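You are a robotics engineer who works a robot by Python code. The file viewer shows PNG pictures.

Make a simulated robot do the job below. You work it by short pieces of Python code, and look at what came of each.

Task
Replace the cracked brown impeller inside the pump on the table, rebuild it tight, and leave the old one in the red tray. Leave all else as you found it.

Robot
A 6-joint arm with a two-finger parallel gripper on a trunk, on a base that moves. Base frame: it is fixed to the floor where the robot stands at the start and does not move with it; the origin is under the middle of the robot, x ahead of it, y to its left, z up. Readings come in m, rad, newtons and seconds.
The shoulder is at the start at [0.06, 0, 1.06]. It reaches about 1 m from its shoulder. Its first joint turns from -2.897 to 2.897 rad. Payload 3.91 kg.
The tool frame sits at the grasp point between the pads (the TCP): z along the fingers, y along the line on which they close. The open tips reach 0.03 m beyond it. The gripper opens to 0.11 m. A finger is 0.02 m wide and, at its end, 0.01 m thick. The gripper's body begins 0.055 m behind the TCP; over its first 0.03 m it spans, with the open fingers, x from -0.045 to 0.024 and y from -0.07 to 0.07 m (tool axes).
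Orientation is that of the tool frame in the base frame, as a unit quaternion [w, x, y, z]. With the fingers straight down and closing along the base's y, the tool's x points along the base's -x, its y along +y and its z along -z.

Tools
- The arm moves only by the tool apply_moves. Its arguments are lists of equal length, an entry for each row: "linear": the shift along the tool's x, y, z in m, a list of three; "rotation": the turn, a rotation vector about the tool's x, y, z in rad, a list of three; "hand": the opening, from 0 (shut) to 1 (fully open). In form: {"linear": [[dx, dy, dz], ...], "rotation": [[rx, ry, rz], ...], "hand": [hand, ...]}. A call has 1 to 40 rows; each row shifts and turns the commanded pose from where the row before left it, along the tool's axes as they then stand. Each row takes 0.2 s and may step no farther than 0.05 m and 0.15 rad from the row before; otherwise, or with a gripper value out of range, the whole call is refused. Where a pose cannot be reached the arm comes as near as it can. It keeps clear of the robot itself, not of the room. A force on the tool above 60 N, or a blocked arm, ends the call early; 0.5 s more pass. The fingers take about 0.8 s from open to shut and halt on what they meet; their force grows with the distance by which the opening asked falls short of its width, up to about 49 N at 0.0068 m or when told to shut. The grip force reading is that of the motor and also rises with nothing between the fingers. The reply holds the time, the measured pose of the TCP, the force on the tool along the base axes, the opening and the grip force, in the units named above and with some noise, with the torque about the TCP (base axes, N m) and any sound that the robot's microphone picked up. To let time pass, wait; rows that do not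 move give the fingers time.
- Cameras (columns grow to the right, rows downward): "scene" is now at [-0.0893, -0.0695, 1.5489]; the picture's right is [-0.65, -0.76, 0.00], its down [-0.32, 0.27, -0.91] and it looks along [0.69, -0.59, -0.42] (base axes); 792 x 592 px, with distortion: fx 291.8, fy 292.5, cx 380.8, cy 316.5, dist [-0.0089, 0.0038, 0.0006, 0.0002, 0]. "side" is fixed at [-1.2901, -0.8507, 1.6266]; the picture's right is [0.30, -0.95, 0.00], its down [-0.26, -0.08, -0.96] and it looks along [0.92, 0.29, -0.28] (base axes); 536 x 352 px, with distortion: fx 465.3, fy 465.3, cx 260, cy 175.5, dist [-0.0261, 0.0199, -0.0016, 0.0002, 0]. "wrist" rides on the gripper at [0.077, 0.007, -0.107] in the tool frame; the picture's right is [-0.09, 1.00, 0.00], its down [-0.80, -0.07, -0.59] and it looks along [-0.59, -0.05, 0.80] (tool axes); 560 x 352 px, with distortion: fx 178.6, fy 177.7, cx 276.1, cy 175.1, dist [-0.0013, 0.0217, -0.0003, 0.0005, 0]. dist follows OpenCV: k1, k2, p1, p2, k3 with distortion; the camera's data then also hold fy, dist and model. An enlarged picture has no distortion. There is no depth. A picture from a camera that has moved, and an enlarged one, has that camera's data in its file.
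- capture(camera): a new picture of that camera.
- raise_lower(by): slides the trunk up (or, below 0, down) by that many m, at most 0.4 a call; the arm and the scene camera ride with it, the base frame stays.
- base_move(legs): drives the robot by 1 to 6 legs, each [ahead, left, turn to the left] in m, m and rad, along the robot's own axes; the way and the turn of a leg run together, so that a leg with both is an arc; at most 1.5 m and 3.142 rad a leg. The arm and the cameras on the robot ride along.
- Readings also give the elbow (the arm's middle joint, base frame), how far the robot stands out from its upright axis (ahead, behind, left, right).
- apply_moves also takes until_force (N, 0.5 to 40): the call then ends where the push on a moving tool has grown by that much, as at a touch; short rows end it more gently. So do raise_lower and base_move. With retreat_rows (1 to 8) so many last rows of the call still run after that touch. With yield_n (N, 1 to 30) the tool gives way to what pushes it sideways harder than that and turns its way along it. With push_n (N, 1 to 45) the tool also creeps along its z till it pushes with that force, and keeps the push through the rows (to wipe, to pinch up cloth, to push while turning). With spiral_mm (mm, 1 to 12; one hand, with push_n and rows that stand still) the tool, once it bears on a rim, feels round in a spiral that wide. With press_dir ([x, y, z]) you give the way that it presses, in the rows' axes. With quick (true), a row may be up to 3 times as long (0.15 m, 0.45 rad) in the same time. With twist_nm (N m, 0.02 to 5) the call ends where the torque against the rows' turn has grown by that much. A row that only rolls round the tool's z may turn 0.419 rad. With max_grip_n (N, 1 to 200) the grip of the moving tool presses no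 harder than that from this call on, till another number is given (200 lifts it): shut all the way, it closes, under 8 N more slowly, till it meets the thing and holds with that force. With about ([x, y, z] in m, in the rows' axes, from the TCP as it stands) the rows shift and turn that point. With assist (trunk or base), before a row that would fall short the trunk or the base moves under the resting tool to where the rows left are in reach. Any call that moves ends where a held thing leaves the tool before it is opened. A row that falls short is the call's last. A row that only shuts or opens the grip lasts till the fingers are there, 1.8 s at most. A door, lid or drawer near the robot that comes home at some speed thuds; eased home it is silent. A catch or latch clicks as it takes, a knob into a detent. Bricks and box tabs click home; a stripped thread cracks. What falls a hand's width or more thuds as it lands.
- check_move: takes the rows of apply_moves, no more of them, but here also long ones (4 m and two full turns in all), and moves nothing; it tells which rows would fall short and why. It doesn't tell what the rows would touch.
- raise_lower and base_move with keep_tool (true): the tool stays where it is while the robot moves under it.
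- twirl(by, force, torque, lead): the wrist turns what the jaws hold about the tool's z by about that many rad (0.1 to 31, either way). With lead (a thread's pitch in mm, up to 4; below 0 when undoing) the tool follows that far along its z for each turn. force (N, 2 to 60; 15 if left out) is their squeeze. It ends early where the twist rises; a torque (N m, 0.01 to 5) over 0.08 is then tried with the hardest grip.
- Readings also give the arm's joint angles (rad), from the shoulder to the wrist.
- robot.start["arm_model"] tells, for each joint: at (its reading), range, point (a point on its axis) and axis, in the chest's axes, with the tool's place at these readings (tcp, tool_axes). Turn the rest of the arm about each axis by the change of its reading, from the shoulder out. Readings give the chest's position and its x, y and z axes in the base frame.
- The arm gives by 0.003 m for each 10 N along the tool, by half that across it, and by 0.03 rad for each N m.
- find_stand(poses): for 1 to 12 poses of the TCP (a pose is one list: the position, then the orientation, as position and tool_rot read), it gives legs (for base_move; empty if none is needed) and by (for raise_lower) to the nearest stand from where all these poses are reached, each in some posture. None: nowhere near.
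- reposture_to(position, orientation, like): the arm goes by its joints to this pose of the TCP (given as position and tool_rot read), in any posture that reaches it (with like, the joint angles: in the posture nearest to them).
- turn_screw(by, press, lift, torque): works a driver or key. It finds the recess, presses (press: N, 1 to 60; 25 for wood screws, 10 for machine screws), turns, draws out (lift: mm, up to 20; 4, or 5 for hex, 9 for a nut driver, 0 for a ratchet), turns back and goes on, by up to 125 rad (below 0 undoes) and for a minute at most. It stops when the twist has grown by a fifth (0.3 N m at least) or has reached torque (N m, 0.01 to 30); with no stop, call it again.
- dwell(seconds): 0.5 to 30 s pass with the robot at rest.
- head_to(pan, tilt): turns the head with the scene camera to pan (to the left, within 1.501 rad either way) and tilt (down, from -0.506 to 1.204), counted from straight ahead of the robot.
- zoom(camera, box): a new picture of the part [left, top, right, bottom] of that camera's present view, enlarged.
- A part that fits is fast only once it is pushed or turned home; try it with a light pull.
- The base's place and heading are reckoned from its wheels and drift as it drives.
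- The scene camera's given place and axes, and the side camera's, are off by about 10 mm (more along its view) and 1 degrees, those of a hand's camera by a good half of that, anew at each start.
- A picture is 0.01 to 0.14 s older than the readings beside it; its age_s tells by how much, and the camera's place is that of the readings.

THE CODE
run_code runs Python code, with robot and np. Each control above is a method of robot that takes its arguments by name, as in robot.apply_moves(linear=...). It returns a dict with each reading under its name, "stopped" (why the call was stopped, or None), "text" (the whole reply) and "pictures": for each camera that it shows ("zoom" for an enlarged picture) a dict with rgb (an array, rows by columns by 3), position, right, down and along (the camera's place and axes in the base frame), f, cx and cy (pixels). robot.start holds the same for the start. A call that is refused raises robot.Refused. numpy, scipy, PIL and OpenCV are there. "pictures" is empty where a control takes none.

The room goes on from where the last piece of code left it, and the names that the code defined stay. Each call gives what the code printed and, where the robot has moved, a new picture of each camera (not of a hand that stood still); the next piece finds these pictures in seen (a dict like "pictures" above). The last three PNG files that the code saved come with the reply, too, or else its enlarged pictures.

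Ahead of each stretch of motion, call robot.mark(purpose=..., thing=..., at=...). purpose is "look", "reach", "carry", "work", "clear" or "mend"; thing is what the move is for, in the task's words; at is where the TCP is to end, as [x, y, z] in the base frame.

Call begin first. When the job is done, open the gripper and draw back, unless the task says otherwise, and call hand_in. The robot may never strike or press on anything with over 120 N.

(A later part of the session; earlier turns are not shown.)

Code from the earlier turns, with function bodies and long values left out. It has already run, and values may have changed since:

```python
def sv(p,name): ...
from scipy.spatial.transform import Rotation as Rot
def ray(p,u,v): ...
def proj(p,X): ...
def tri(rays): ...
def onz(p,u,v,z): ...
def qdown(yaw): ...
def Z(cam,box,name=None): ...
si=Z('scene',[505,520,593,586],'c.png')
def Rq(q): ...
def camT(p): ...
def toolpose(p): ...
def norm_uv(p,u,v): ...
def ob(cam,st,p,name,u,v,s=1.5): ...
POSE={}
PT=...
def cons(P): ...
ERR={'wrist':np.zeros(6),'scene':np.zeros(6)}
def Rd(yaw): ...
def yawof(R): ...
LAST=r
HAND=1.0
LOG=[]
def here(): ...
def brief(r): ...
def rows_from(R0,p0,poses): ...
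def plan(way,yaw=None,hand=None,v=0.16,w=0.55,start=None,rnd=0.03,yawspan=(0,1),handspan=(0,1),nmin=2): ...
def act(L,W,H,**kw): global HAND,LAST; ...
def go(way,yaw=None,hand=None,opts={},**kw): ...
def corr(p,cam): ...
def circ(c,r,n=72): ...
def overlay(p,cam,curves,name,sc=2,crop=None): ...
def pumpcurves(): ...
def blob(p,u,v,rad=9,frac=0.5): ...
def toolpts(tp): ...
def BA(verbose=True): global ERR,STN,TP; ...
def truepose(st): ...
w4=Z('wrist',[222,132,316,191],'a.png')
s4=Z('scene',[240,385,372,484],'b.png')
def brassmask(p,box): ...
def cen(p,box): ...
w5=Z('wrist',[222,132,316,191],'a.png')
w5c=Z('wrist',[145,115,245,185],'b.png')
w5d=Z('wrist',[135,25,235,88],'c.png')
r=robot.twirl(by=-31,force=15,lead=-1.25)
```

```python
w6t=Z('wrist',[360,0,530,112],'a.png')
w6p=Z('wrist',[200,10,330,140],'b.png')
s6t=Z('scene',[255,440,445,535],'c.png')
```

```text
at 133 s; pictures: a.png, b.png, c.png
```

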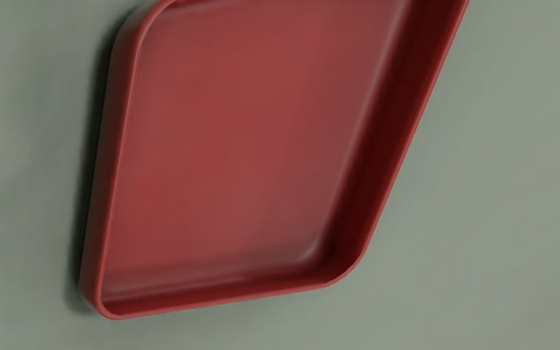

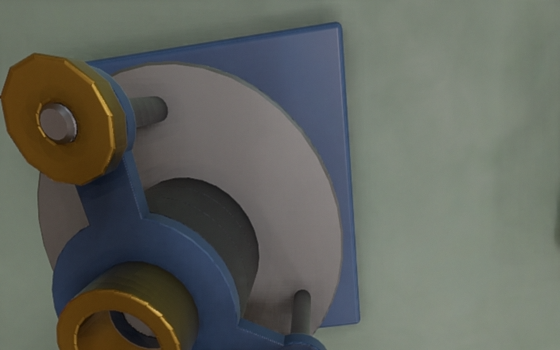

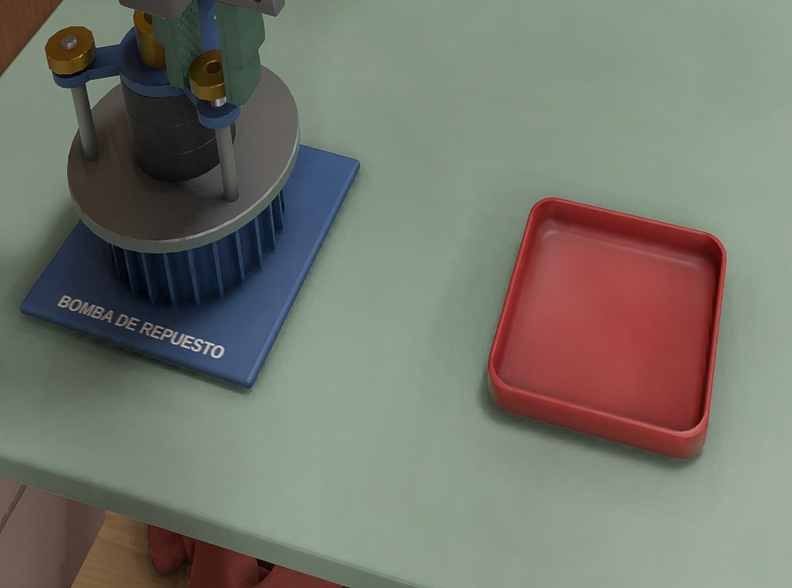

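```python
cs=corr(s6t,'scene');cwp=corr(w6p,'wrist');cwt=corr(w6t,'wrist')
print('plateBR',tri([ray(cs,358,161),ray(cwp,339,24)]))
print('plateFR',tri([ray(cs,248,382),ray(cwp,358,321)]))
print('tray FL rim',tri([ray(cs,493,378),ray(cwt,106,314)]))
print('tray FR rim',tri([ray(cs,699,433),ray(cwt,349,277)]))
SC=corr(robot.capture(camera='scene')['pictures']['scene'],'scene')
zt=0.845
for k,uv in {'tabFL':(198,507),'tabF':(468,591),'tabBL':(315,364),'tabBR':(678,423),'matBL':(497,446),'matFL':(513,586)}.items(): print(k,onz(SC,*uv,zt))
for k,uv in {'trayBL':(540,202),'trayBR':(722,238),'trayFR':(699,433),'trayFL':(493,378)}.items(): print(k,onz(cs,*uv,0.87))
print('imp top',onz(corr(si,'scene'),386,224,0.875))
```

```text
plateBR (array([ 0.5912, -0.5738,  0.8602]), [3.425583375618903e-05, 3.425583375608704e-05])
plateFR (array([ 0.5141, -0.4509,  0.8574]), [0.0007092325243145617, 0.0007092325243146469])
tray FL rim (array([ 0.4208, -0.5468,  0.8741]), [0.00035902482184263263, 0.00035902482184266353])
tray FR rim (array([ 0.3307, -0.6089,  0.8732]), [0.0004437140787821973, 0.00044371407878204274])
tabFL [ 0.7017 -0.2504  0.845 ]
tabF [ 0.203  -0.5942  0.845 ]
tabBL [ 1.0398 -0.7479  0.845 ]
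tabBR [ 0.0066 -1.4562  0.845 ]
matBL [ 0.3368 -0.9382  0.845 ]
matFL [ 0.1517 -0.6647  0.845 ]
trayBL [ 0.4862 -0.6382  0.87  ]
trayBR [ 0.3967 -0.7048  0.87  ]
trayFR [ 0.3317 -0.6109  0.87  ]
trayFL [ 0.4229 -0.548   0.87  ]
imp top [ 0.1351 -0.7638  0.875 ]
at 133 s; pictures: none, as the robot has not moved
```

```python
C=np.array([0.616,-0.474]); E=np.array([-0.824,-0.567]); N=np.array([0.567,-0.824])
def spot(e,n,z): return [*(C+e*E+n*N),z]
def go(way,yaw=None,hand=None,handat=0.0,opts={},**kw):
    L,W,H=plan(way,yaw,None,**kw)
    if hand is not None: H=[HAND if i<handat*(len(H)-1) else hand for i in range(len(H))]
    return act(L,W,H,**opts)
def down(d,f=3,step=0.004,**kw):
    n=int(np.ceil(d/step)); return act([[0,0,d/n]]*n,[[0,0,0]]*n,[HAND]*n,until_force=f,**kw)
HAND=0.0
SPOT={'nutF':spot(0.28,0.125,0.884),'nutB':spot(0.225,0.125,0.884),'nutL':spot(0.17,0.125,0.884)}
s=SPOT['nutF']
robot.mark(purpose='carry',thing='front thumb nut of the pump',at=s)
R_,p_=here()
r=go([[p_[0]+0.0006,p_[1],1.10],[s[0]+0.01,s[1]+0.03,1.03],[s[0],s[1],0.96],[s[0],s[1],0.897]],yaw=0.6,yawspan=(0.1,0.9),v=0.15,w=0.7,rnd=0.022,opts=dict(max_grip_n=15))
r=down(0.022,f=3,step=0.003)
print(here()[1])
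w7=Z('wrist',[222,132,316,191],'a.png')
s7=Z('scene',[370,390,502,489],'b.png')
```

```text
t 137.3 pos [0.4584, -0.7381, 0.8987] yaw 0.603 F [0.4, -0.6, -0.3] T [0.01, -0.01, 0.02] w 0.0233 gf 13.9 j [1.08, 0.916, 0.0, 1.3, -0.003, 0.922, -1.679] stopped None
    joints allow a turn about the tool's z of: [4.538, -1.222]
t 139.2 pos [0.4566, -0.7372, 0.8819] yaw 0.603 F [0.4, 0.0, 0.3] T [0.01, 0.01, 0.0] w 0.0233 gf 13.6 j [1.079, 0.941, 0.0, 1.307, -0.003, 0.89, -1.677] stopped stopped in row 7: the force on the tool changed by as much as was asked; the commanded pose now lies on the row's line, as far along as the tool got
    joints allow a turn about the tool's z of: [4.538, -1.222]
    stopped in row 7: the force on the tool changed by as much as was asked; the commanded pose now lies on the row's line, as far along as the tool got
[ 0.4571 -0.736   0.8838]
at 139 s; pictures: scene, wrist, side, a.png, b.png
```

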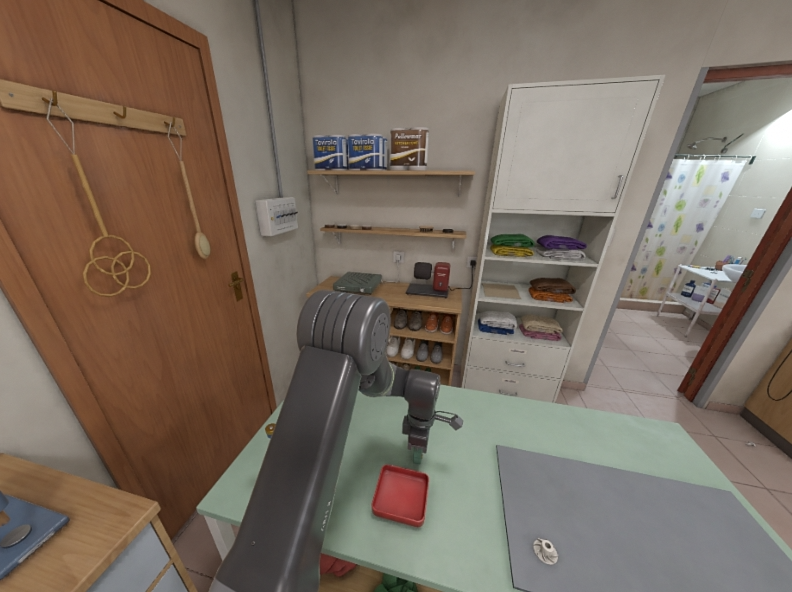

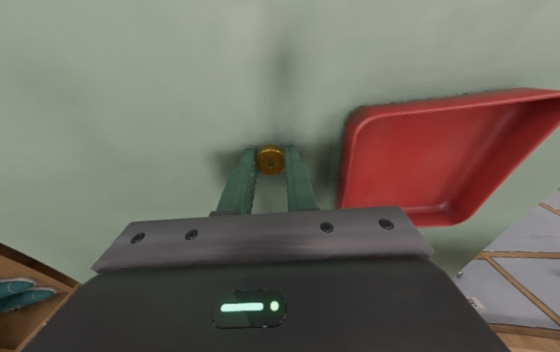

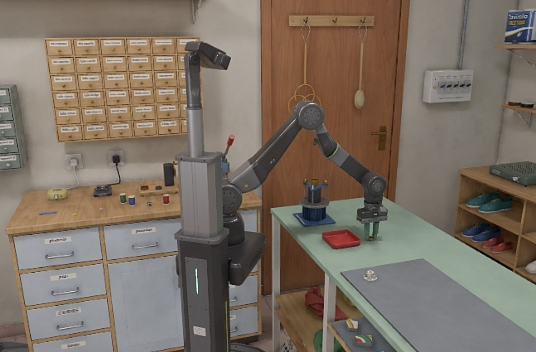

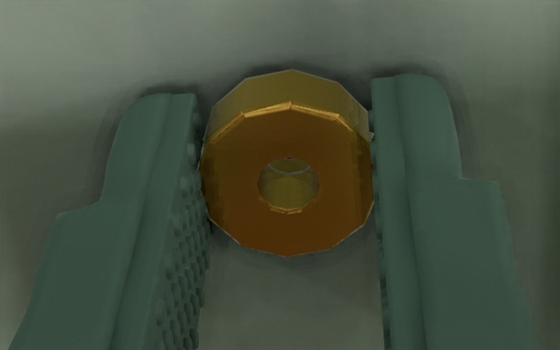

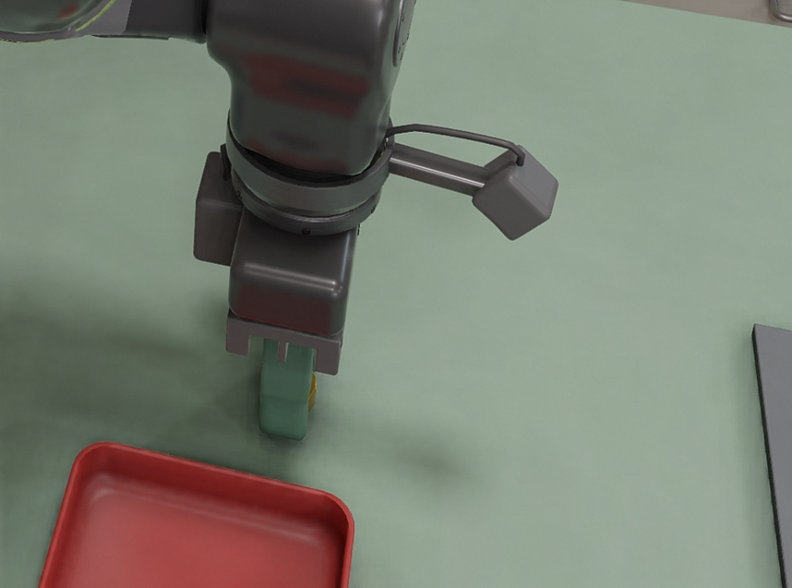

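```python
AM=robot.start['arm_model']
def FK(r):
    R=Rot.from_matrix(np.array(AM['tool_axes']).T); p=np.array(AM['tcp'])
    for i in range(6,-1,-1):
        ax=np.array(AM['axis'][i]); 
        if np.linalg.norm(ax)<0.5: continue
        Q=Rot.from_rotvec(ax/np.linalg.norm(ax)*(r['joint angles'][i]-AM['at'][i])); o=np.array(AM['point'][i])
        p=o+Q.apply(p-o); R=Q*R
    Rch=Rot.from_matrix(np.array(r['chest axes']).T)
    return Rch*R,Rch.apply(p)+np.array(r['chest position'])
for l in LOG: print(np.array(l['position']),FK(l)[1]-l['position'],(FK(l)[0]*Rq(l['tool_rot']).inv()).as_rotvec(),l['chest position'])
def here():
    w=robot.capture(camera='wrist')['pictures']['wrist']
    R1,p1=toolpose(w); R2=Rq(LAST['tool_rot']); p2=np.array(LAST['position'])
    return Rot.concatenate([R1,R2]).mean(),(p1+p2)/2
PLACED={'nutF':here()}
robot.mark(purpose='clear',thing='front thumb nut of the pump',at=[*SPOT['nutF'][:2],0.95])
r=act([[0,0,0]],[[0,0,0]],[0.038/0.11])
b=PT['nutB']; R_,p_=PLACED['nutF']
robot.mark(purpose='reach',thing='back thumb nut of the pump',at=[b[0],b[1],1.044])
r=go([[p_[0],p_[1],0.96],[p_[0]+0.06,p_[1]+0.07,1.10],[b[0],b[1],1.115],[b[0],b[1],1.068]],yaw=-0.99,yawspan=(0.1,0.8),v=0.16,w=0.7,rnd=0.03)
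print(here()[1])
w8=Z('wrist',[222,125,316,184],'a.png')
s8=Z('scene',[240,370,372,469],'b.png')
```

```text
[ 0.5639 -0.4741  1.1063] [-0.0002  0.0006 -0.0005] [ 0.0013 -0.0007  0.0008] [0.187, -0.2043, 1.0601]
[ 0.5635 -0.4771  1.0428] [0.     0.0003 0.001 ] [-0.0003 -0.0025  0.0008] [0.1871, -0.2044, 1.0601]
[ 0.566  -0.4772  1.0436] [ 0.0002 -0.0002  0.001 ] [-0.0008 -0.0053  0.0008] [0.1872, -0.2044, 1.0601]
[ 0.4584 -0.7381  0.8987] [-0.001   0.     -0.0005] [-0.0018 -0.0014 -0.0014] [0.187, -0.206, 1.0589]
[ 0.4566 -0.7372  0.8819] [0.0009 0.0002 0.0003] [-0.0017 -0.0014 -0.0023] [0.187, -0.206, 1.0588]
t 139.8 pos [0.4572, -0.7386, 0.8826] yaw 0.603 F [0.5, -0.7, -0.6] T [-0.03, -0.05, 0.03] w 0.0377 gf 0.0 j [1.079, 0.942, 0.0, 1.302, -0.003, 0.894, -1.677] stopped None
    mean force: [0.13, 0.12, -0.09]
    joints allow a turn about the tool's z of: [4.538, -1.222]
t 144.6 pos [0.645, -0.5178, 1.0672] yaw -0.993 F [-0.1, 0.5, 0.1] T [0.01, 0.0, 0.02] w 0.0377 gf 0.0 j [0.538, 0.557, 0.0, 1.391, 0.0, 1.19, 0.456] stopped None
    joints allow a turn about the tool's z of: [2.443, -3.316]
[ 0.6449 -0.517   1.0667]
at 145 s; pictures: scene, wrist, side, a.png, b.png
```

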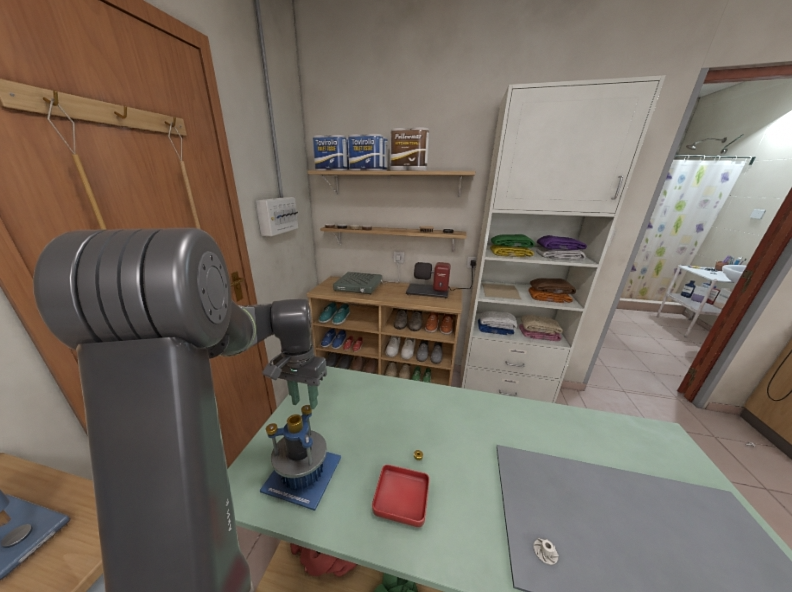

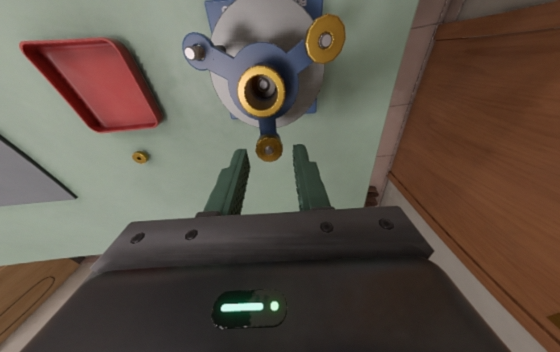

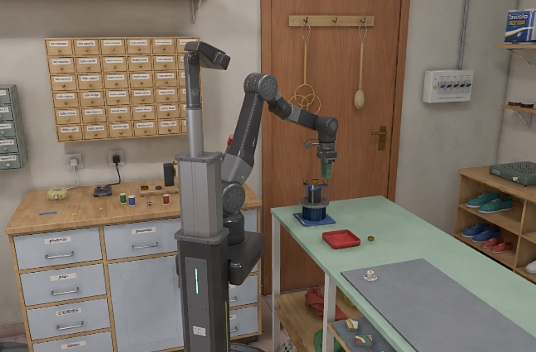

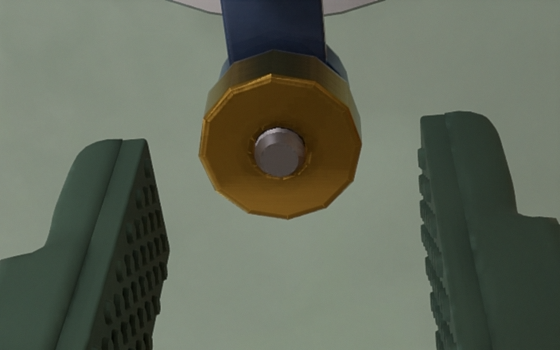

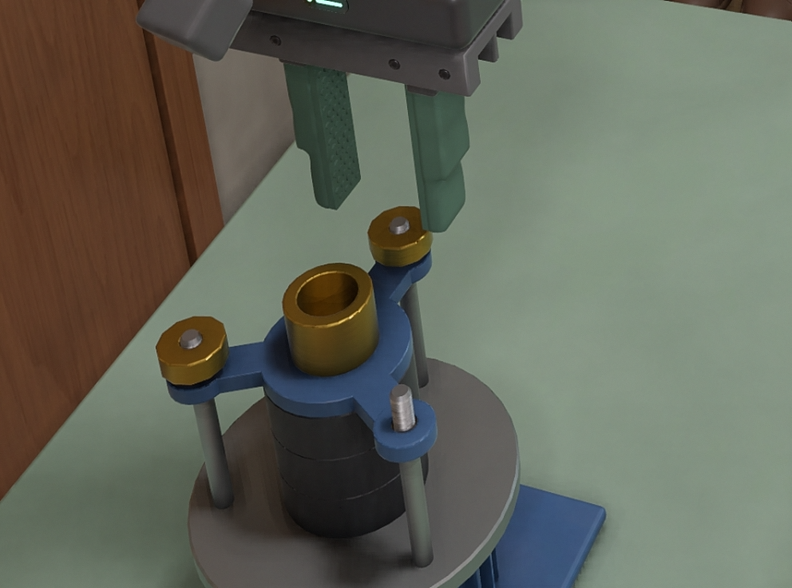

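```python
def intool(p,u,v,ztool):
    # point on the ray of wrist picture p, at the given z in the tool frame
    q=corr(p,'wrist'); Rt,pt=toolpose(p); o,d=ray(q,u,v); o=Rt.inv().apply(o-pt); d=Rt.inv().apply(d)
    return o+d*(ztool-o[2])/d[2]
R_,p_=here()
print('in tool',intool(w8,279,156,p_[2]-1.0242), 'pred',R_.inv().apply(PT['nutB']-p_))
w8o=Z('wrist',[215,60,309,119],'a.png')
w8f=Z('wrist',[160,22,254,81],'b.png')
w8l=Z('wrist',[280,10,374,69],'c.png')
```

```text
in tool [-0.0018 -0.0021  0.0425] pred [ 0.     -0.0014  0.0425]
at 145 s; pictures: a.png, b.png, c.png
```

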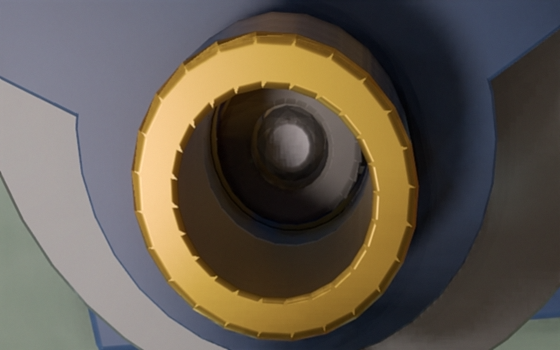

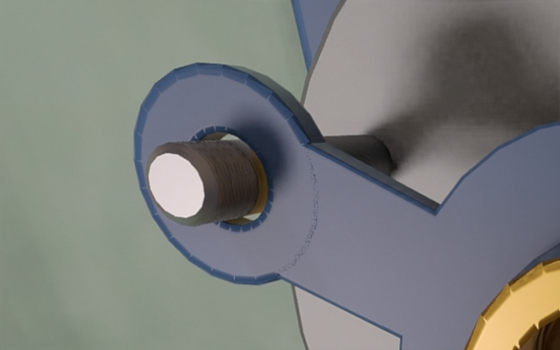

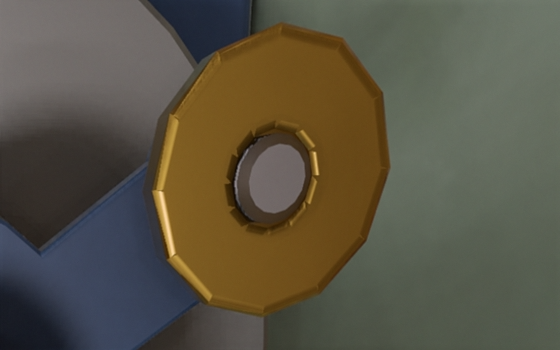

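```python
POSE[8]=toolpose(w8)
ob('wrist',8,w8,'nutB',279,156,1.2);ob('wrist',8,w8f,'nutF',176,186,1.2);ob('wrist',8,w8l,'nutL',277,178,1.2);ob('wrist',8,w8o,'outlet',275,191,2.5)
for k,uv in {'sc3':(275,39),'sc2':(394,64),'sc1':(444,74)}.items(): ob('scene',8,s8,k,*blob(s8,*uv,rad=9),1)
for k,uv in {'nutL':(191,339),'nutB':(399,224),'outlet':(328,293),'nutF':(400,390)}.items(): ob('scene',8,s8,k,*uv,1.2)
BA()
R_,p_=truepose(8); d=R_.inv().apply(PT['nutB']-p_); print(d)
dz=d[2]-0.0200
r=act([[d[0]*.5,d[1]*.5,dz*.2],[d[0]*.5,d[1]*.5,dz*.35],[0,0,dz*.3],[0,0,dz*.15]],[[0,0,0]]*4,[HAND]*4)
w9=Z('wrist',[222,132,316,191],'a.png')
```

```text
cost 26.847619757351726 n 211
{'wrist': array([ 0.0014, -0.003 ,  0.0004,  0.0048, -0.0027,  0.0029]), 'scene': array([-0.0084,  0.0048, -0.0043,  0.0067,  0.0066,  0.0212])} [ 0.0061 -0.004  -0.0016] tp [ 0.022   0.0253  0.046  -0.0621  0.0094] [0.0005 0.0001 0.0002 0.0006 0.0003]
sd {'wrist': array([0.0029, 0.002 , 0.0013, 0.0002, 0.0005, 0.0007]), 'scene': array([0.0026, 0.0026, 0.0022, 0.0018, 0.0021, 0.0021])}
nutL [ 0.6404 -0.428   1.0239] [0.0005 0.0004 0.0008]
nutF [ 0.564  -0.4762  1.0244] [0.0004 0.0004 0.0008]
nutB [ 0.6439 -0.518   1.024 ] [0.0005 0.0005 0.0008]
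outlet [ 0.6161 -0.4741  1.0342] [0.0005 0.0005 0.0008]
rodF [ 0.5641 -0.4761  0.934 ] [0.0005 0.0005 0.0015]
rodL [ 0.6404 -0.4279  0.9341] [0.0006 0.0005 0.0015]
st 0 [ 0.0006  0.0003  0.0005  0.      0.0001 -0.0001] true tcp [ 0.4177 -0.069   1.1529]
st 1 [ 0.     -0.0011  0.0014  0.0002 -0.0003 -0.0003] true tcp [ 0.6043 -0.2715  1.1523]
st 2 [ 0.0006 -0.0016  0.0005 -0.0003  0.0005 -0.0006] true tcp [ 0.5629 -0.4728  1.1053]
st 3 [ 0.0001  0.0011 -0.0004  0.0002 -0.0003  0.0005] true tcp [ 0.5621 -0.4758  1.0432]
st 4 [-0.0002  0.0013 -0.001   0.0002 -0.0002  0.0003] true tcp [ 0.5628 -0.4763  1.0439]
st 5 [ 0.0012 -0.0012  0.0004 -0.0001 -0.0005 -0.0001] true tcp [ 0.564  -0.4778  1.0474]
st 8 [ 0.0005  0.0005 -0.0017 -0.0003  0.0008  0.0004] true tcp [ 0.6446 -0.5154  1.0665]
res wrist 8 outlet [-1.2965  6.4354]
[-0.0018 -0.002   0.0426]
t 145.8 pos [0.6441, -0.5201, 1.0456] yaw -0.993 F [0.4, 0.5, 0.4] T [0.03, 0.0, 0.02] w 0.0377 gf 0.0 j [0.543, 0.585, 0.0, 1.419, 0.0, 1.136, 0.45] stopped None
    joints allow a turn about the tool's z of: [2.443, -3.316]
at 146 s; pictures: scene, wrist, side, a.png
```

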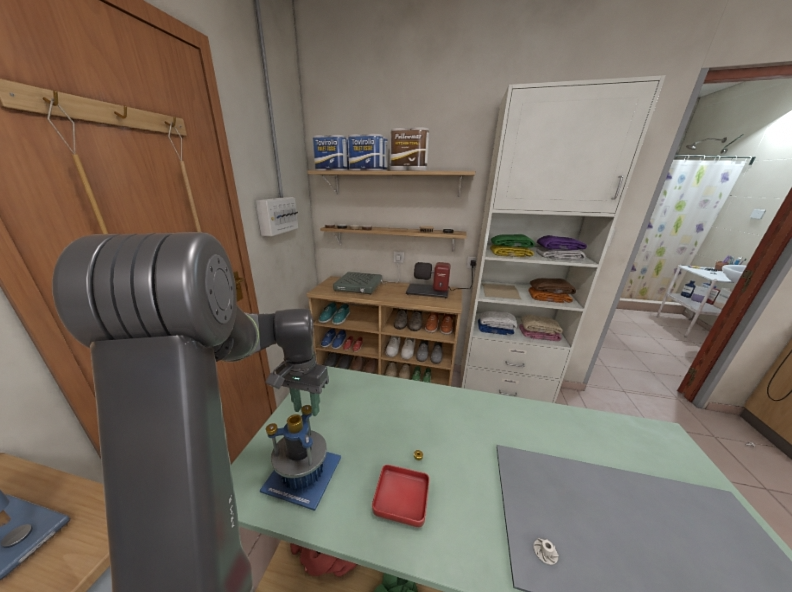

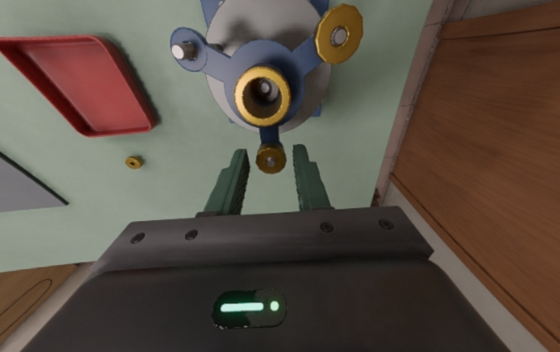

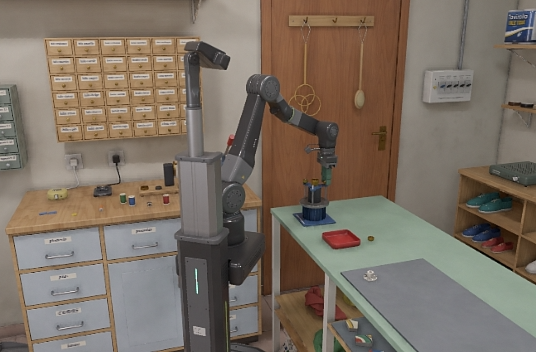

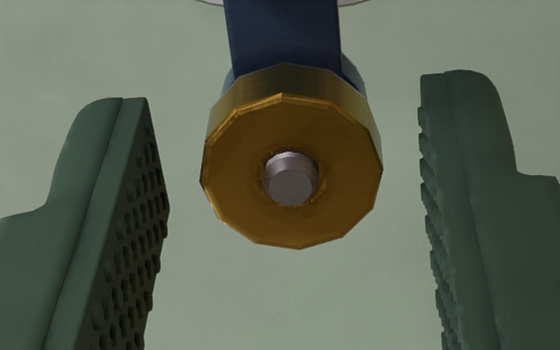

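```python
print(intool(w9,291,186,here()[1][2]-1.0241))
def tw(**kw):
    global LAST
    r=robot.twirl(**kw); LAST=r; LOG.append({k:v for k,v in r.items() if k!='pictures'}); brief(r); return r
robot.mark(purpose='work',thing='back thumb nut of the pump',at=[*PT['nutB'][:2],1.053])
r=tw(by=-31,force=15,torque=1.0,lead=-1.25)
w10=Z('wrist',[222,132,316,191],'a.png')
s10=Z('scene',[240,370,372,469],'b.png')
```

```text
[-0.0018  0.0003  0.0217]
t 208.5 pos [0.6435, -0.5193, 1.0486] yaw 1.991 F [-0.7, 0.2, 0.2] T [-0.03, 0.01, 0.02] w 0.0393 gf 0.2 j [0.543, 0.579, 0.0, 1.414, 0.002, 1.147, -2.534] stopped None
    mean force: [-0.27, 0.47, -0.16]
    fingers rolled: -15.533
    strokes: 6
at 209 s; pictures: scene, wrist, side, a.png, b.png
```

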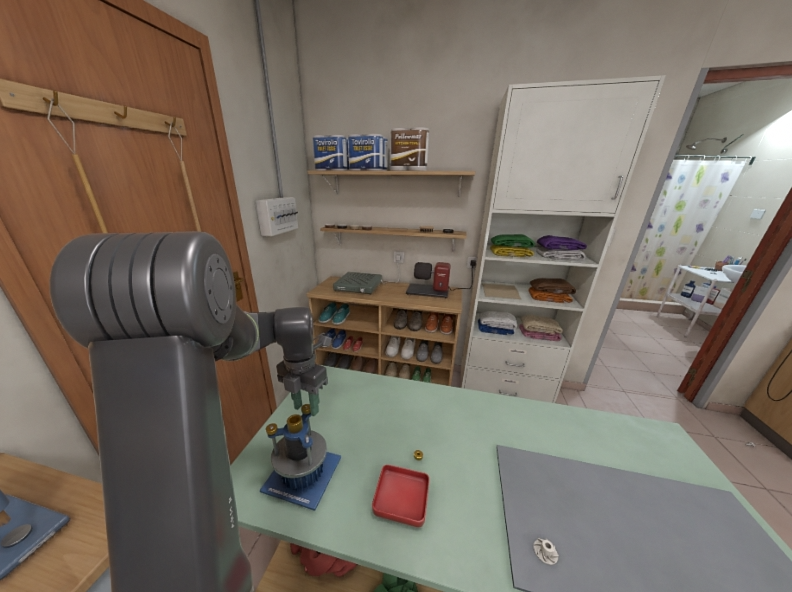

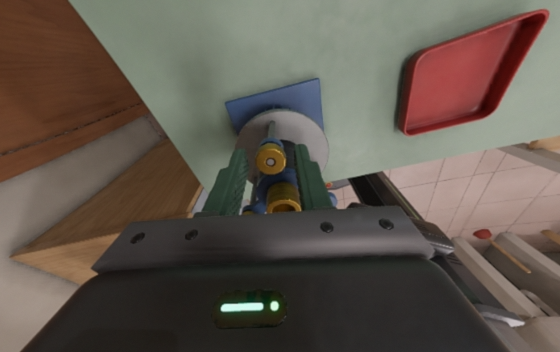

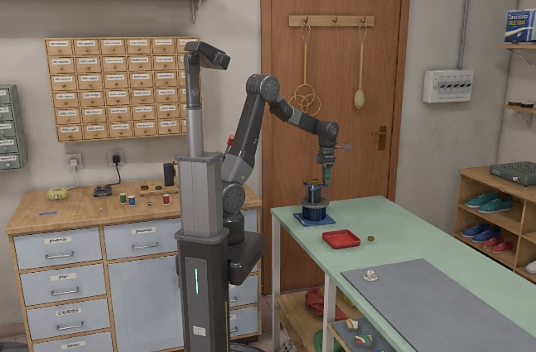

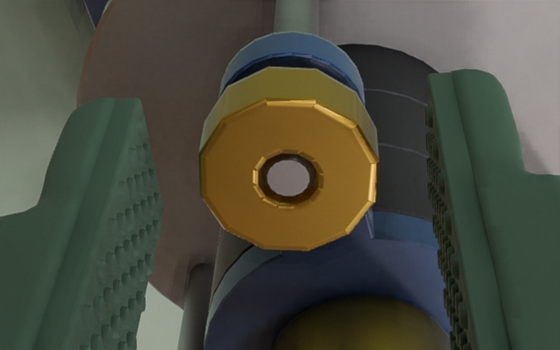

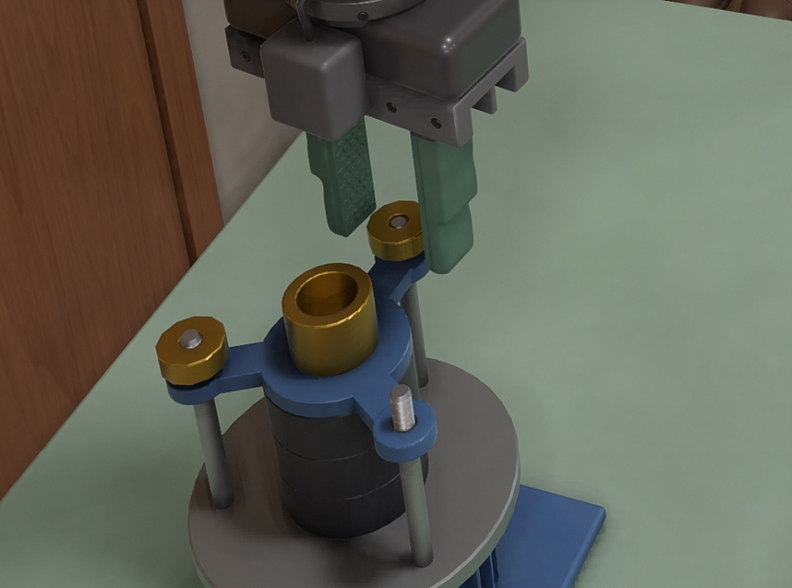

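```python
print(intool(w10,288,177,here()[1][2]-1.0241))
POSE[9]=toolpose(w9);POSE[10]=toolpose(w10)
ob('wrist',9,w9,'nutB',291,186,1.2);ob('wrist',10,w10,'nutB',288,177,1.2)
r=tw(by=-31,force=15,lead=-1.25)
w11=Z('wrist',[222,132,316,191],'a.png')
s11=Z('scene',[240,370,372,469],'b.png')
```

```text
[-0.0022 -0.0003  0.0246]
t 264.1 pos [0.6414, -0.5187, 1.0567] yaw 2.000 F [0.8, 0.4, -0.5] T [-0.01, 0.01, -0.02] w 0.0232 gf 13.8 j [0.545, 0.569, 0.0, 1.403, 0.005, 1.168, -2.546] stopped it has come off its thread and is still held
    fingers rolled: -12.566
    strokes: 5
    stopped: it has come off its thread and is still held
at 264 s; pictures: scene, wrist, side, a.png, b.png
```

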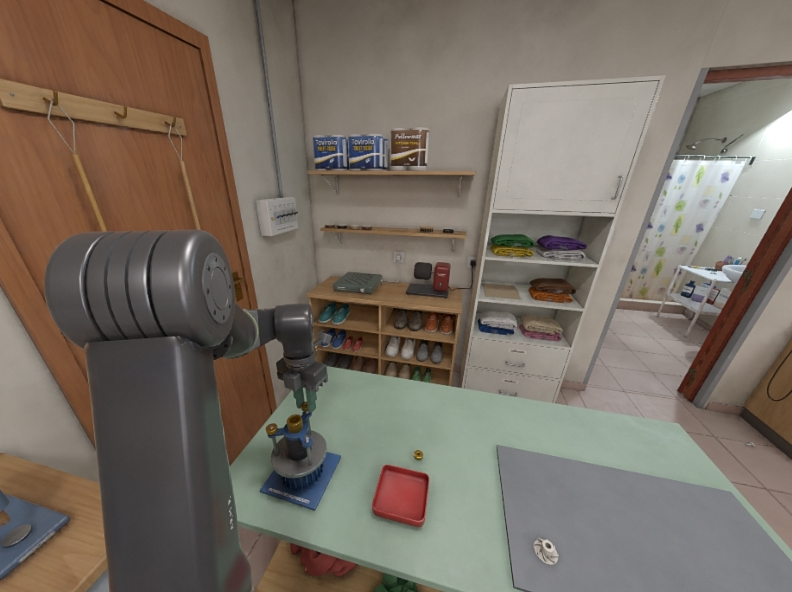

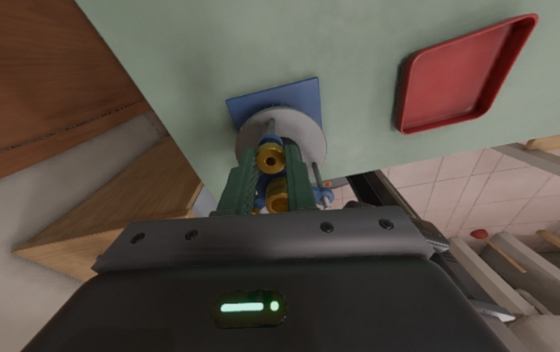

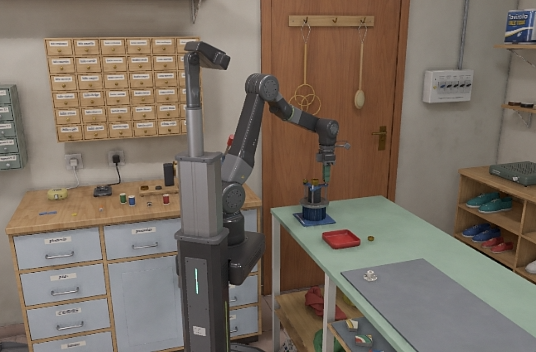

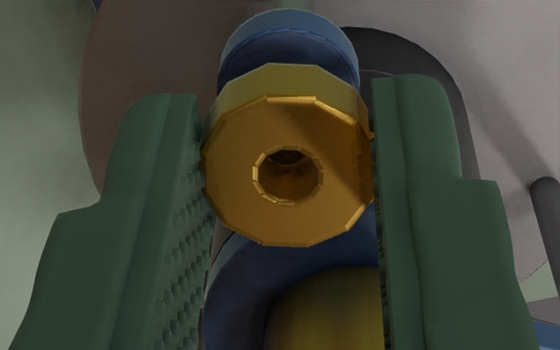

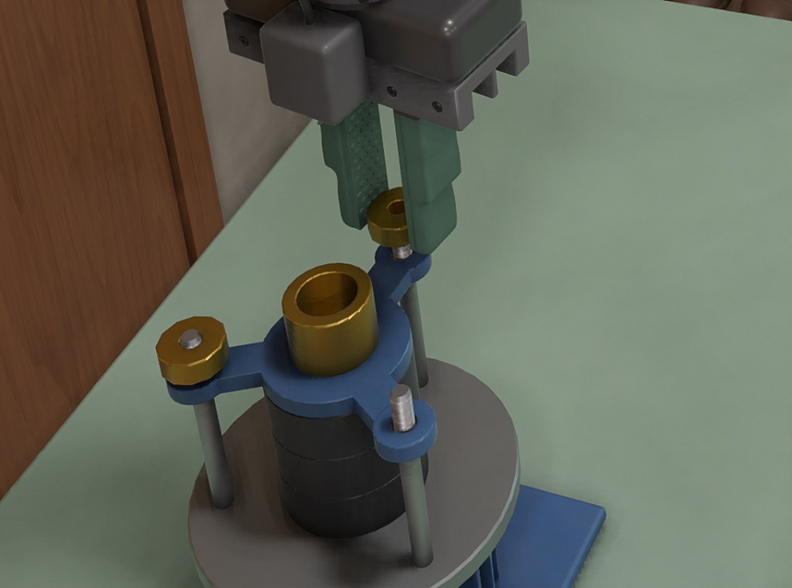

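```python
HAND=0.0
s=SPOT['nutB']
robot.mark(purpose='carry',thing='back thumb nut of the pump',at=s)
R_,p_=here()
r=go([[p_[0]+0.0006,p_[1],1.095],[s[0]+0.015,s[1]+0.02,1.04],[s[0],s[1],0.96],[s[0],s[1],0.894]],yaw=0.6,yawspan=(0.1,0.9),v=0.15,w=0.7,rnd=0.02,opts=dict(max_grip_n=15))
r=down(0.018,f=3,step=0.003)
assert r['stopped'] and 'force' in r['stopped']
PLACED['nutB']=here(); print(PLACED['nutB'][1])
w12=Z('wrist',[222,132,316,191],'a.png')
robot.mark(purpose='clear',thing='back thumb nut of the pump',at=[*s[:2],0.95])
r=act([[0,0,0]],[[0,0,0]],[0.038/0.11])
BA(False); print(ERR,{k:PT[k] for k in PT})
b=PT['nutL']; R_,p_=PLACED['nutB']
robot.mark(purpose='reach',thing='left thumb nut of the pump',at=[b[0],b[1],1.044])
r=go([[p_[0],p_[1],0.96],[p_[0]+0.04,p_[1]+0.07,1.105],[b[0],b[1],1.115],[b[0],b[1],1.072]],yaw=1.08,yawspan=(0.1,0.8),v=0.16,w=0.7,rnd=0.03)
print(here()[1])
w13=Z('wrist',[222,125,316,184],'b.png')
s13=Z('scene',[220,370,352,469],'c.png')
```

```text
t 267.9 pos [0.502, -0.7063, 0.8944] yaw 0.601 F [-0.3, 0.8, -0.3] T [-0.03, 0.01, 0.01] w 0.0232 gf 13.9 j [0.986, 0.909, 0.0, 1.335, 0.003, 0.895, -1.592] stopped None
    joints allow a turn about the tool's z of: [4.538, -1.396]
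t 269.4 pos [0.5024, -0.7058, 0.8848] yaw 0.601 F [-0.3, 0.8, -0.7] T [0.01, -0.02, -0.01] w 0.0232 gf 13.5 j [0.984, 0.925, 0.0, 1.337, 0.005, 0.878, -1.592] stopped stopped in row 5: the force on the tool changed by as much as was asked; the commanded pose now lies on the row's line, as far along as the tool got
    joints allow a turn about the tool's z of: [4.538, -1.396]
    stopped in row 5: the force on the tool changed by as much as was asked; the commanded pose now lies on the row's line, as far along as the tool got
[ 0.5021 -0.7058  0.884 ]
t 270.1 pos [0.5023, -0.7057, 0.885] yaw 0.601 F [0.0, -0.3, 0.1] T [-0.02, 0.02, -0.01] w 0.0375 gf 0.1 j [0.986, 0.925, 0.0, 1.337, 0.005, 0.88, -1.592] stopped None
    mean force: [-0.1, -0.1, 0.28]
    joints allow a turn about the tool's z of: [4.538, -1.396]
{'wrist': array([ 0.001 , -0.003 ,  0.0003,  0.0048, -0.0028,  0.0027]), 'scene': array([-0.0077,  0.0047, -0.0041,  0.0066,  0.007 ,  0.0216])} {'nutL': array([ 0.6401, -0.428 ,  1.0245]), 'nutF': array([ 0.5639, -0.4761,  1.025 ]), 'nutB': array([ 0.6437, -0.5178,  1.0247]), 'outlet': array([ 0.6158, -0.474 ,  1.0348]), 'rodF': array([ 0.5639, -0.4761,  0.9349]), 'rodL': array([ 0.6401, -0.4279,  0.9349])}
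t 274.6 pos [0.642, -0.4277, 1.073] yaw 1.075 F [1.1, -0.9, -0.3] T [-0.02, -0.01, 0.0] w 0.0375 gf 0.0 j [0.368, 0.447, 0.0, 1.541, -0.005, 1.154, -1.443] stopped None
    joints allow a turn about the tool's z of: [4.363, -1.571]
[ 0.6425 -0.4273  1.0731]
at 275 s; pictures: scene, wrist, side, a.png, b.png, c.png
```

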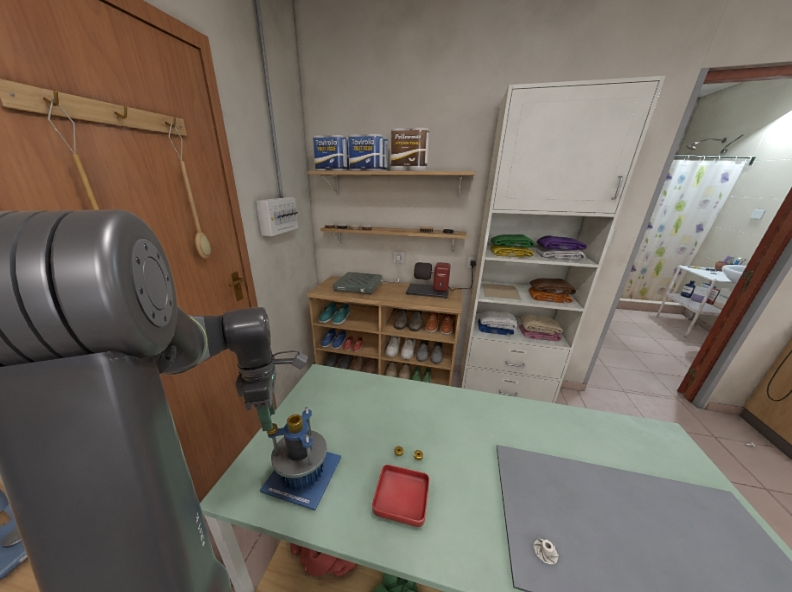

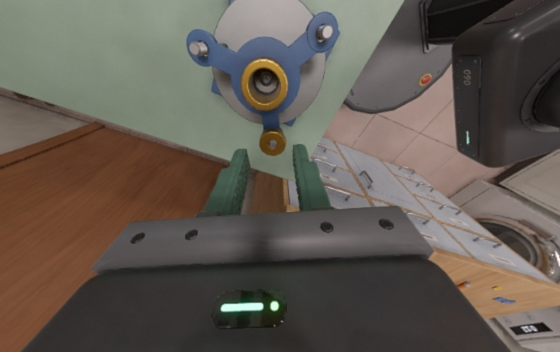

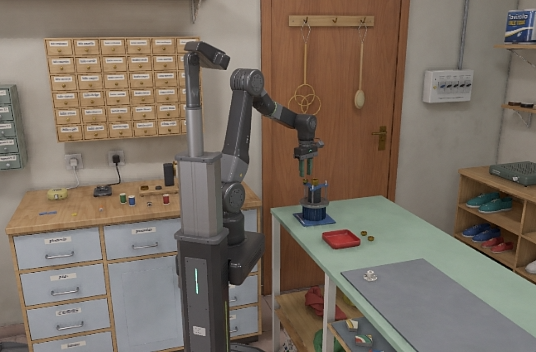

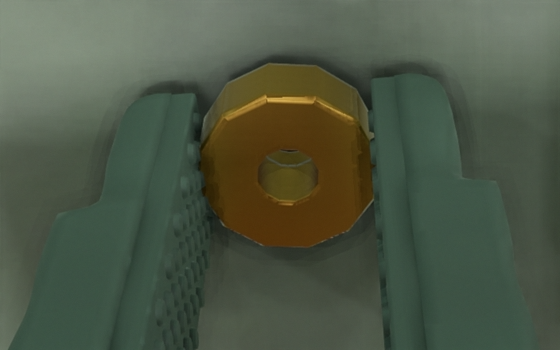

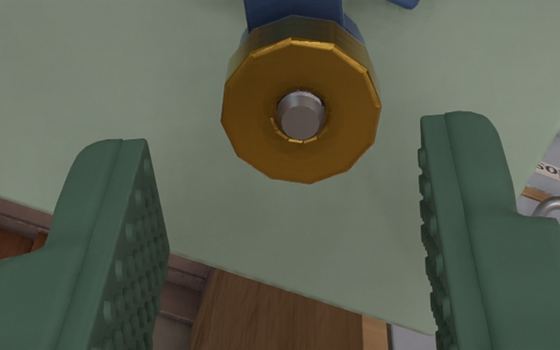

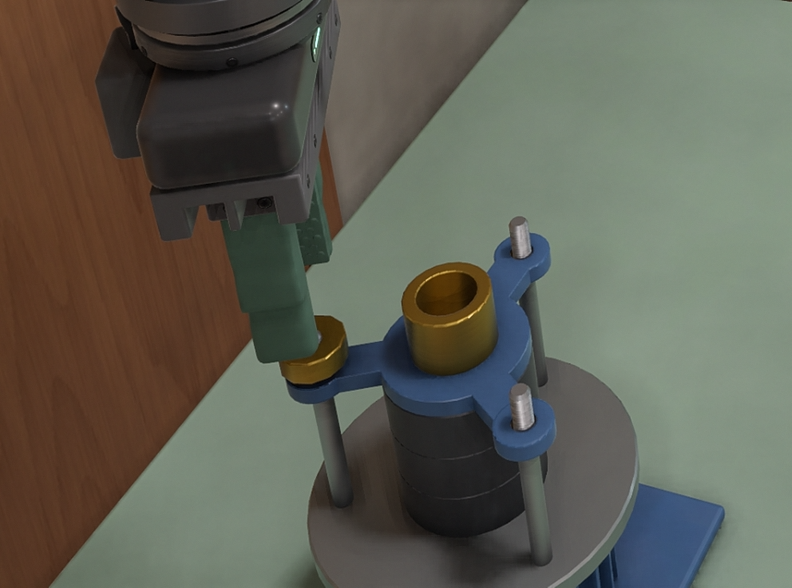

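```python
w13b=Z('wrist',[165,18,259,77],'a.png'); w13c=Z('wrist',[275,3,369,62],'b.png');w13o=Z('wrist',[215,55,309,114])
R_,p_=here()
d=intool(w13,300,121,p_[2]-1.0245); print(d,R_.inv().apply(PT['nutL']-p_))
dz=d[2]-0.0200; dx=d[0]+0.0008
r=act([[dx*.5,d[1]*.5,dz*.2],[dx*.5,d[1]*.5,dz*.35],[0,0,dz*.3],[0,0,dz*.15]],[[0,0,0]]*4,[HAND]*4)
w14=Z('wrist',[222,132,316,191],'c.png')
```

```text
[0.001  0.0013 0.0486] [0.0015 0.0018 0.0486]
t 275.6 pos [0.6407, -0.4296, 1.0422] yaw 1.075 F [0.0, 0.3, 0.6] T [-0.03, -0.01, -0.01] w 0.0375 gf 0.0 j [0.374, 0.483, 0.0, 1.585, -0.005, 1.075, -1.447] stopped None
    joints allow a turn about the tool's z of: [4.363, -1.571]
at 276 s; pictures: scene, wrist, side, a.png, b.png, c.png
```

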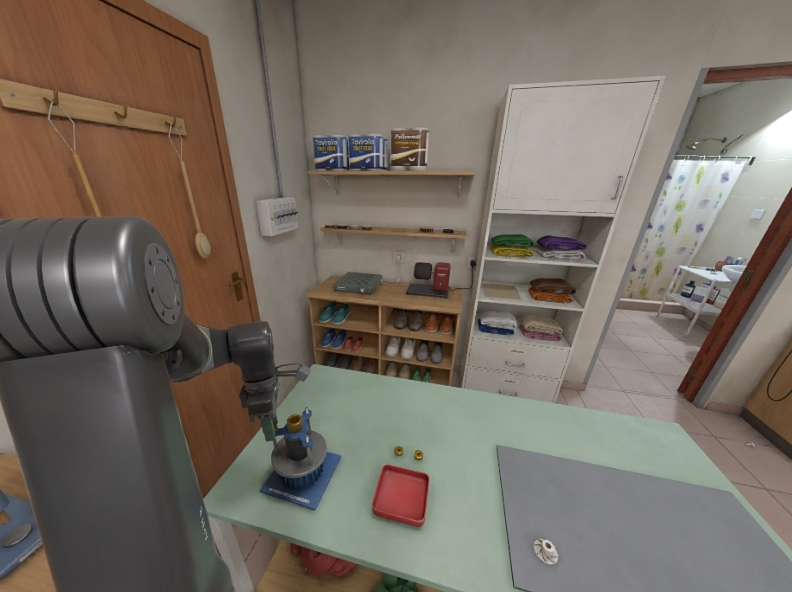

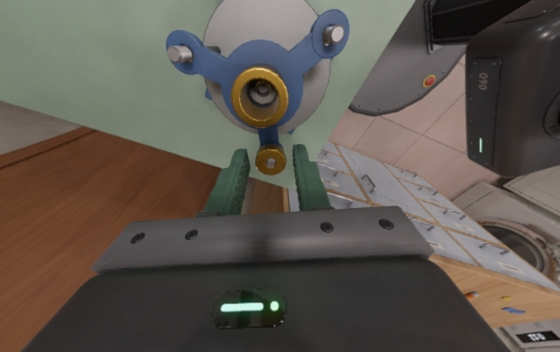

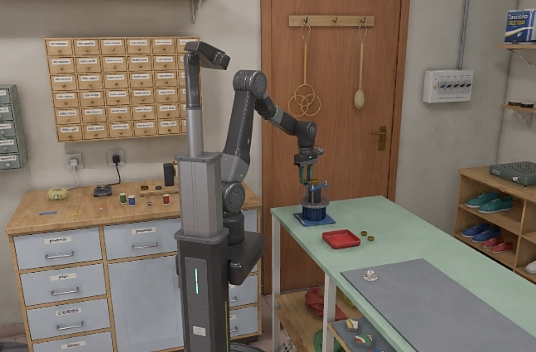

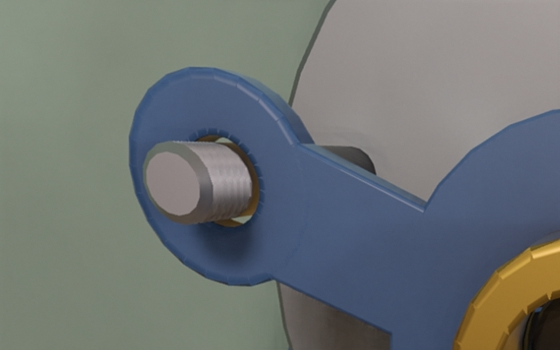

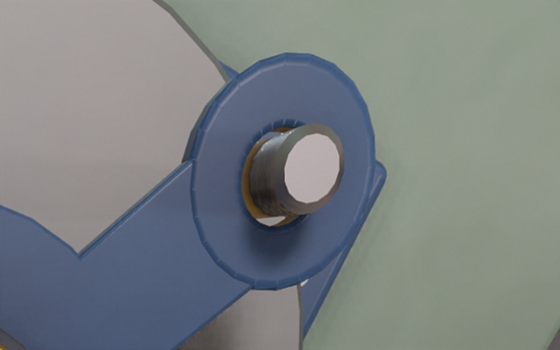

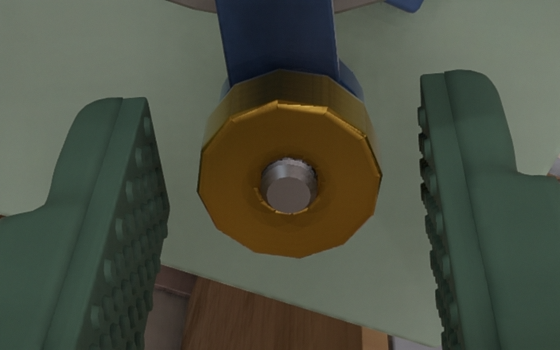

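```python
POSE[13]=toolpose(w13);POSE[14]=toolpose(w14)
ob('wrist',13,w13,'nutL',300,121,1.2);ob('wrist',13,w13b,'nutB',172,183,1.2);ob('wrist',13,w13c,'nutF',313,168,1.2);ob('wrist',14,w14,'nutL',289,195,1.2)
print(intool(w14,289,195,here()[1][2]-1.0245))
robot.mark(purpose='work',thing='left thumb nut of the pump',at=[*PT['nutL'][:2],1.053])
r=tw(by=-31,force=15,torque=1.0,lead=-1.25)
if not r['stopped']:
    w15=Z('wrist',[222,132,316,191],'c.png')
    r=tw(by=-31,force=15,lead=-1.25)
w16=Z('wrist',[222,132,316,191],'a.png')
s16=Z('scene',[220,370,352,469],'b.png')
```

```text
[-0.0011  0.0001  0.0183]
t 347.1 pos [0.6388, -0.4284, 1.0466] yaw 2.321 F [0.6, 0.0, 0.3] T [0.0, 0.01, -0.02] w 0.0387 gf 0.1 j [0.375, 0.476, 0.0, 1.581, -0.002, 1.086, -2.693] stopped None
    mean force: [-0.14, 0.01, -0.29]
    fingers rolled: -16.93
    strokes: 6
t 389.6 pos [0.6401, -0.4283, 1.0538] yaw 2.156 F [-0.1, -0.2, -0.4] T [0.05, 0.01, -0.02] w 0.0235 gf 12.4 j [0.374, 0.471, 0.0, 1.567, -0.005, 1.112, -2.525] stopped it has come off its thread and is still held
    fingers rolled: -9.25
    strokes: 4
    stopped: it has come off its thread and is still held
at 390 s; pictures: scene, wrist, side, c.png, a.png, b.png
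```

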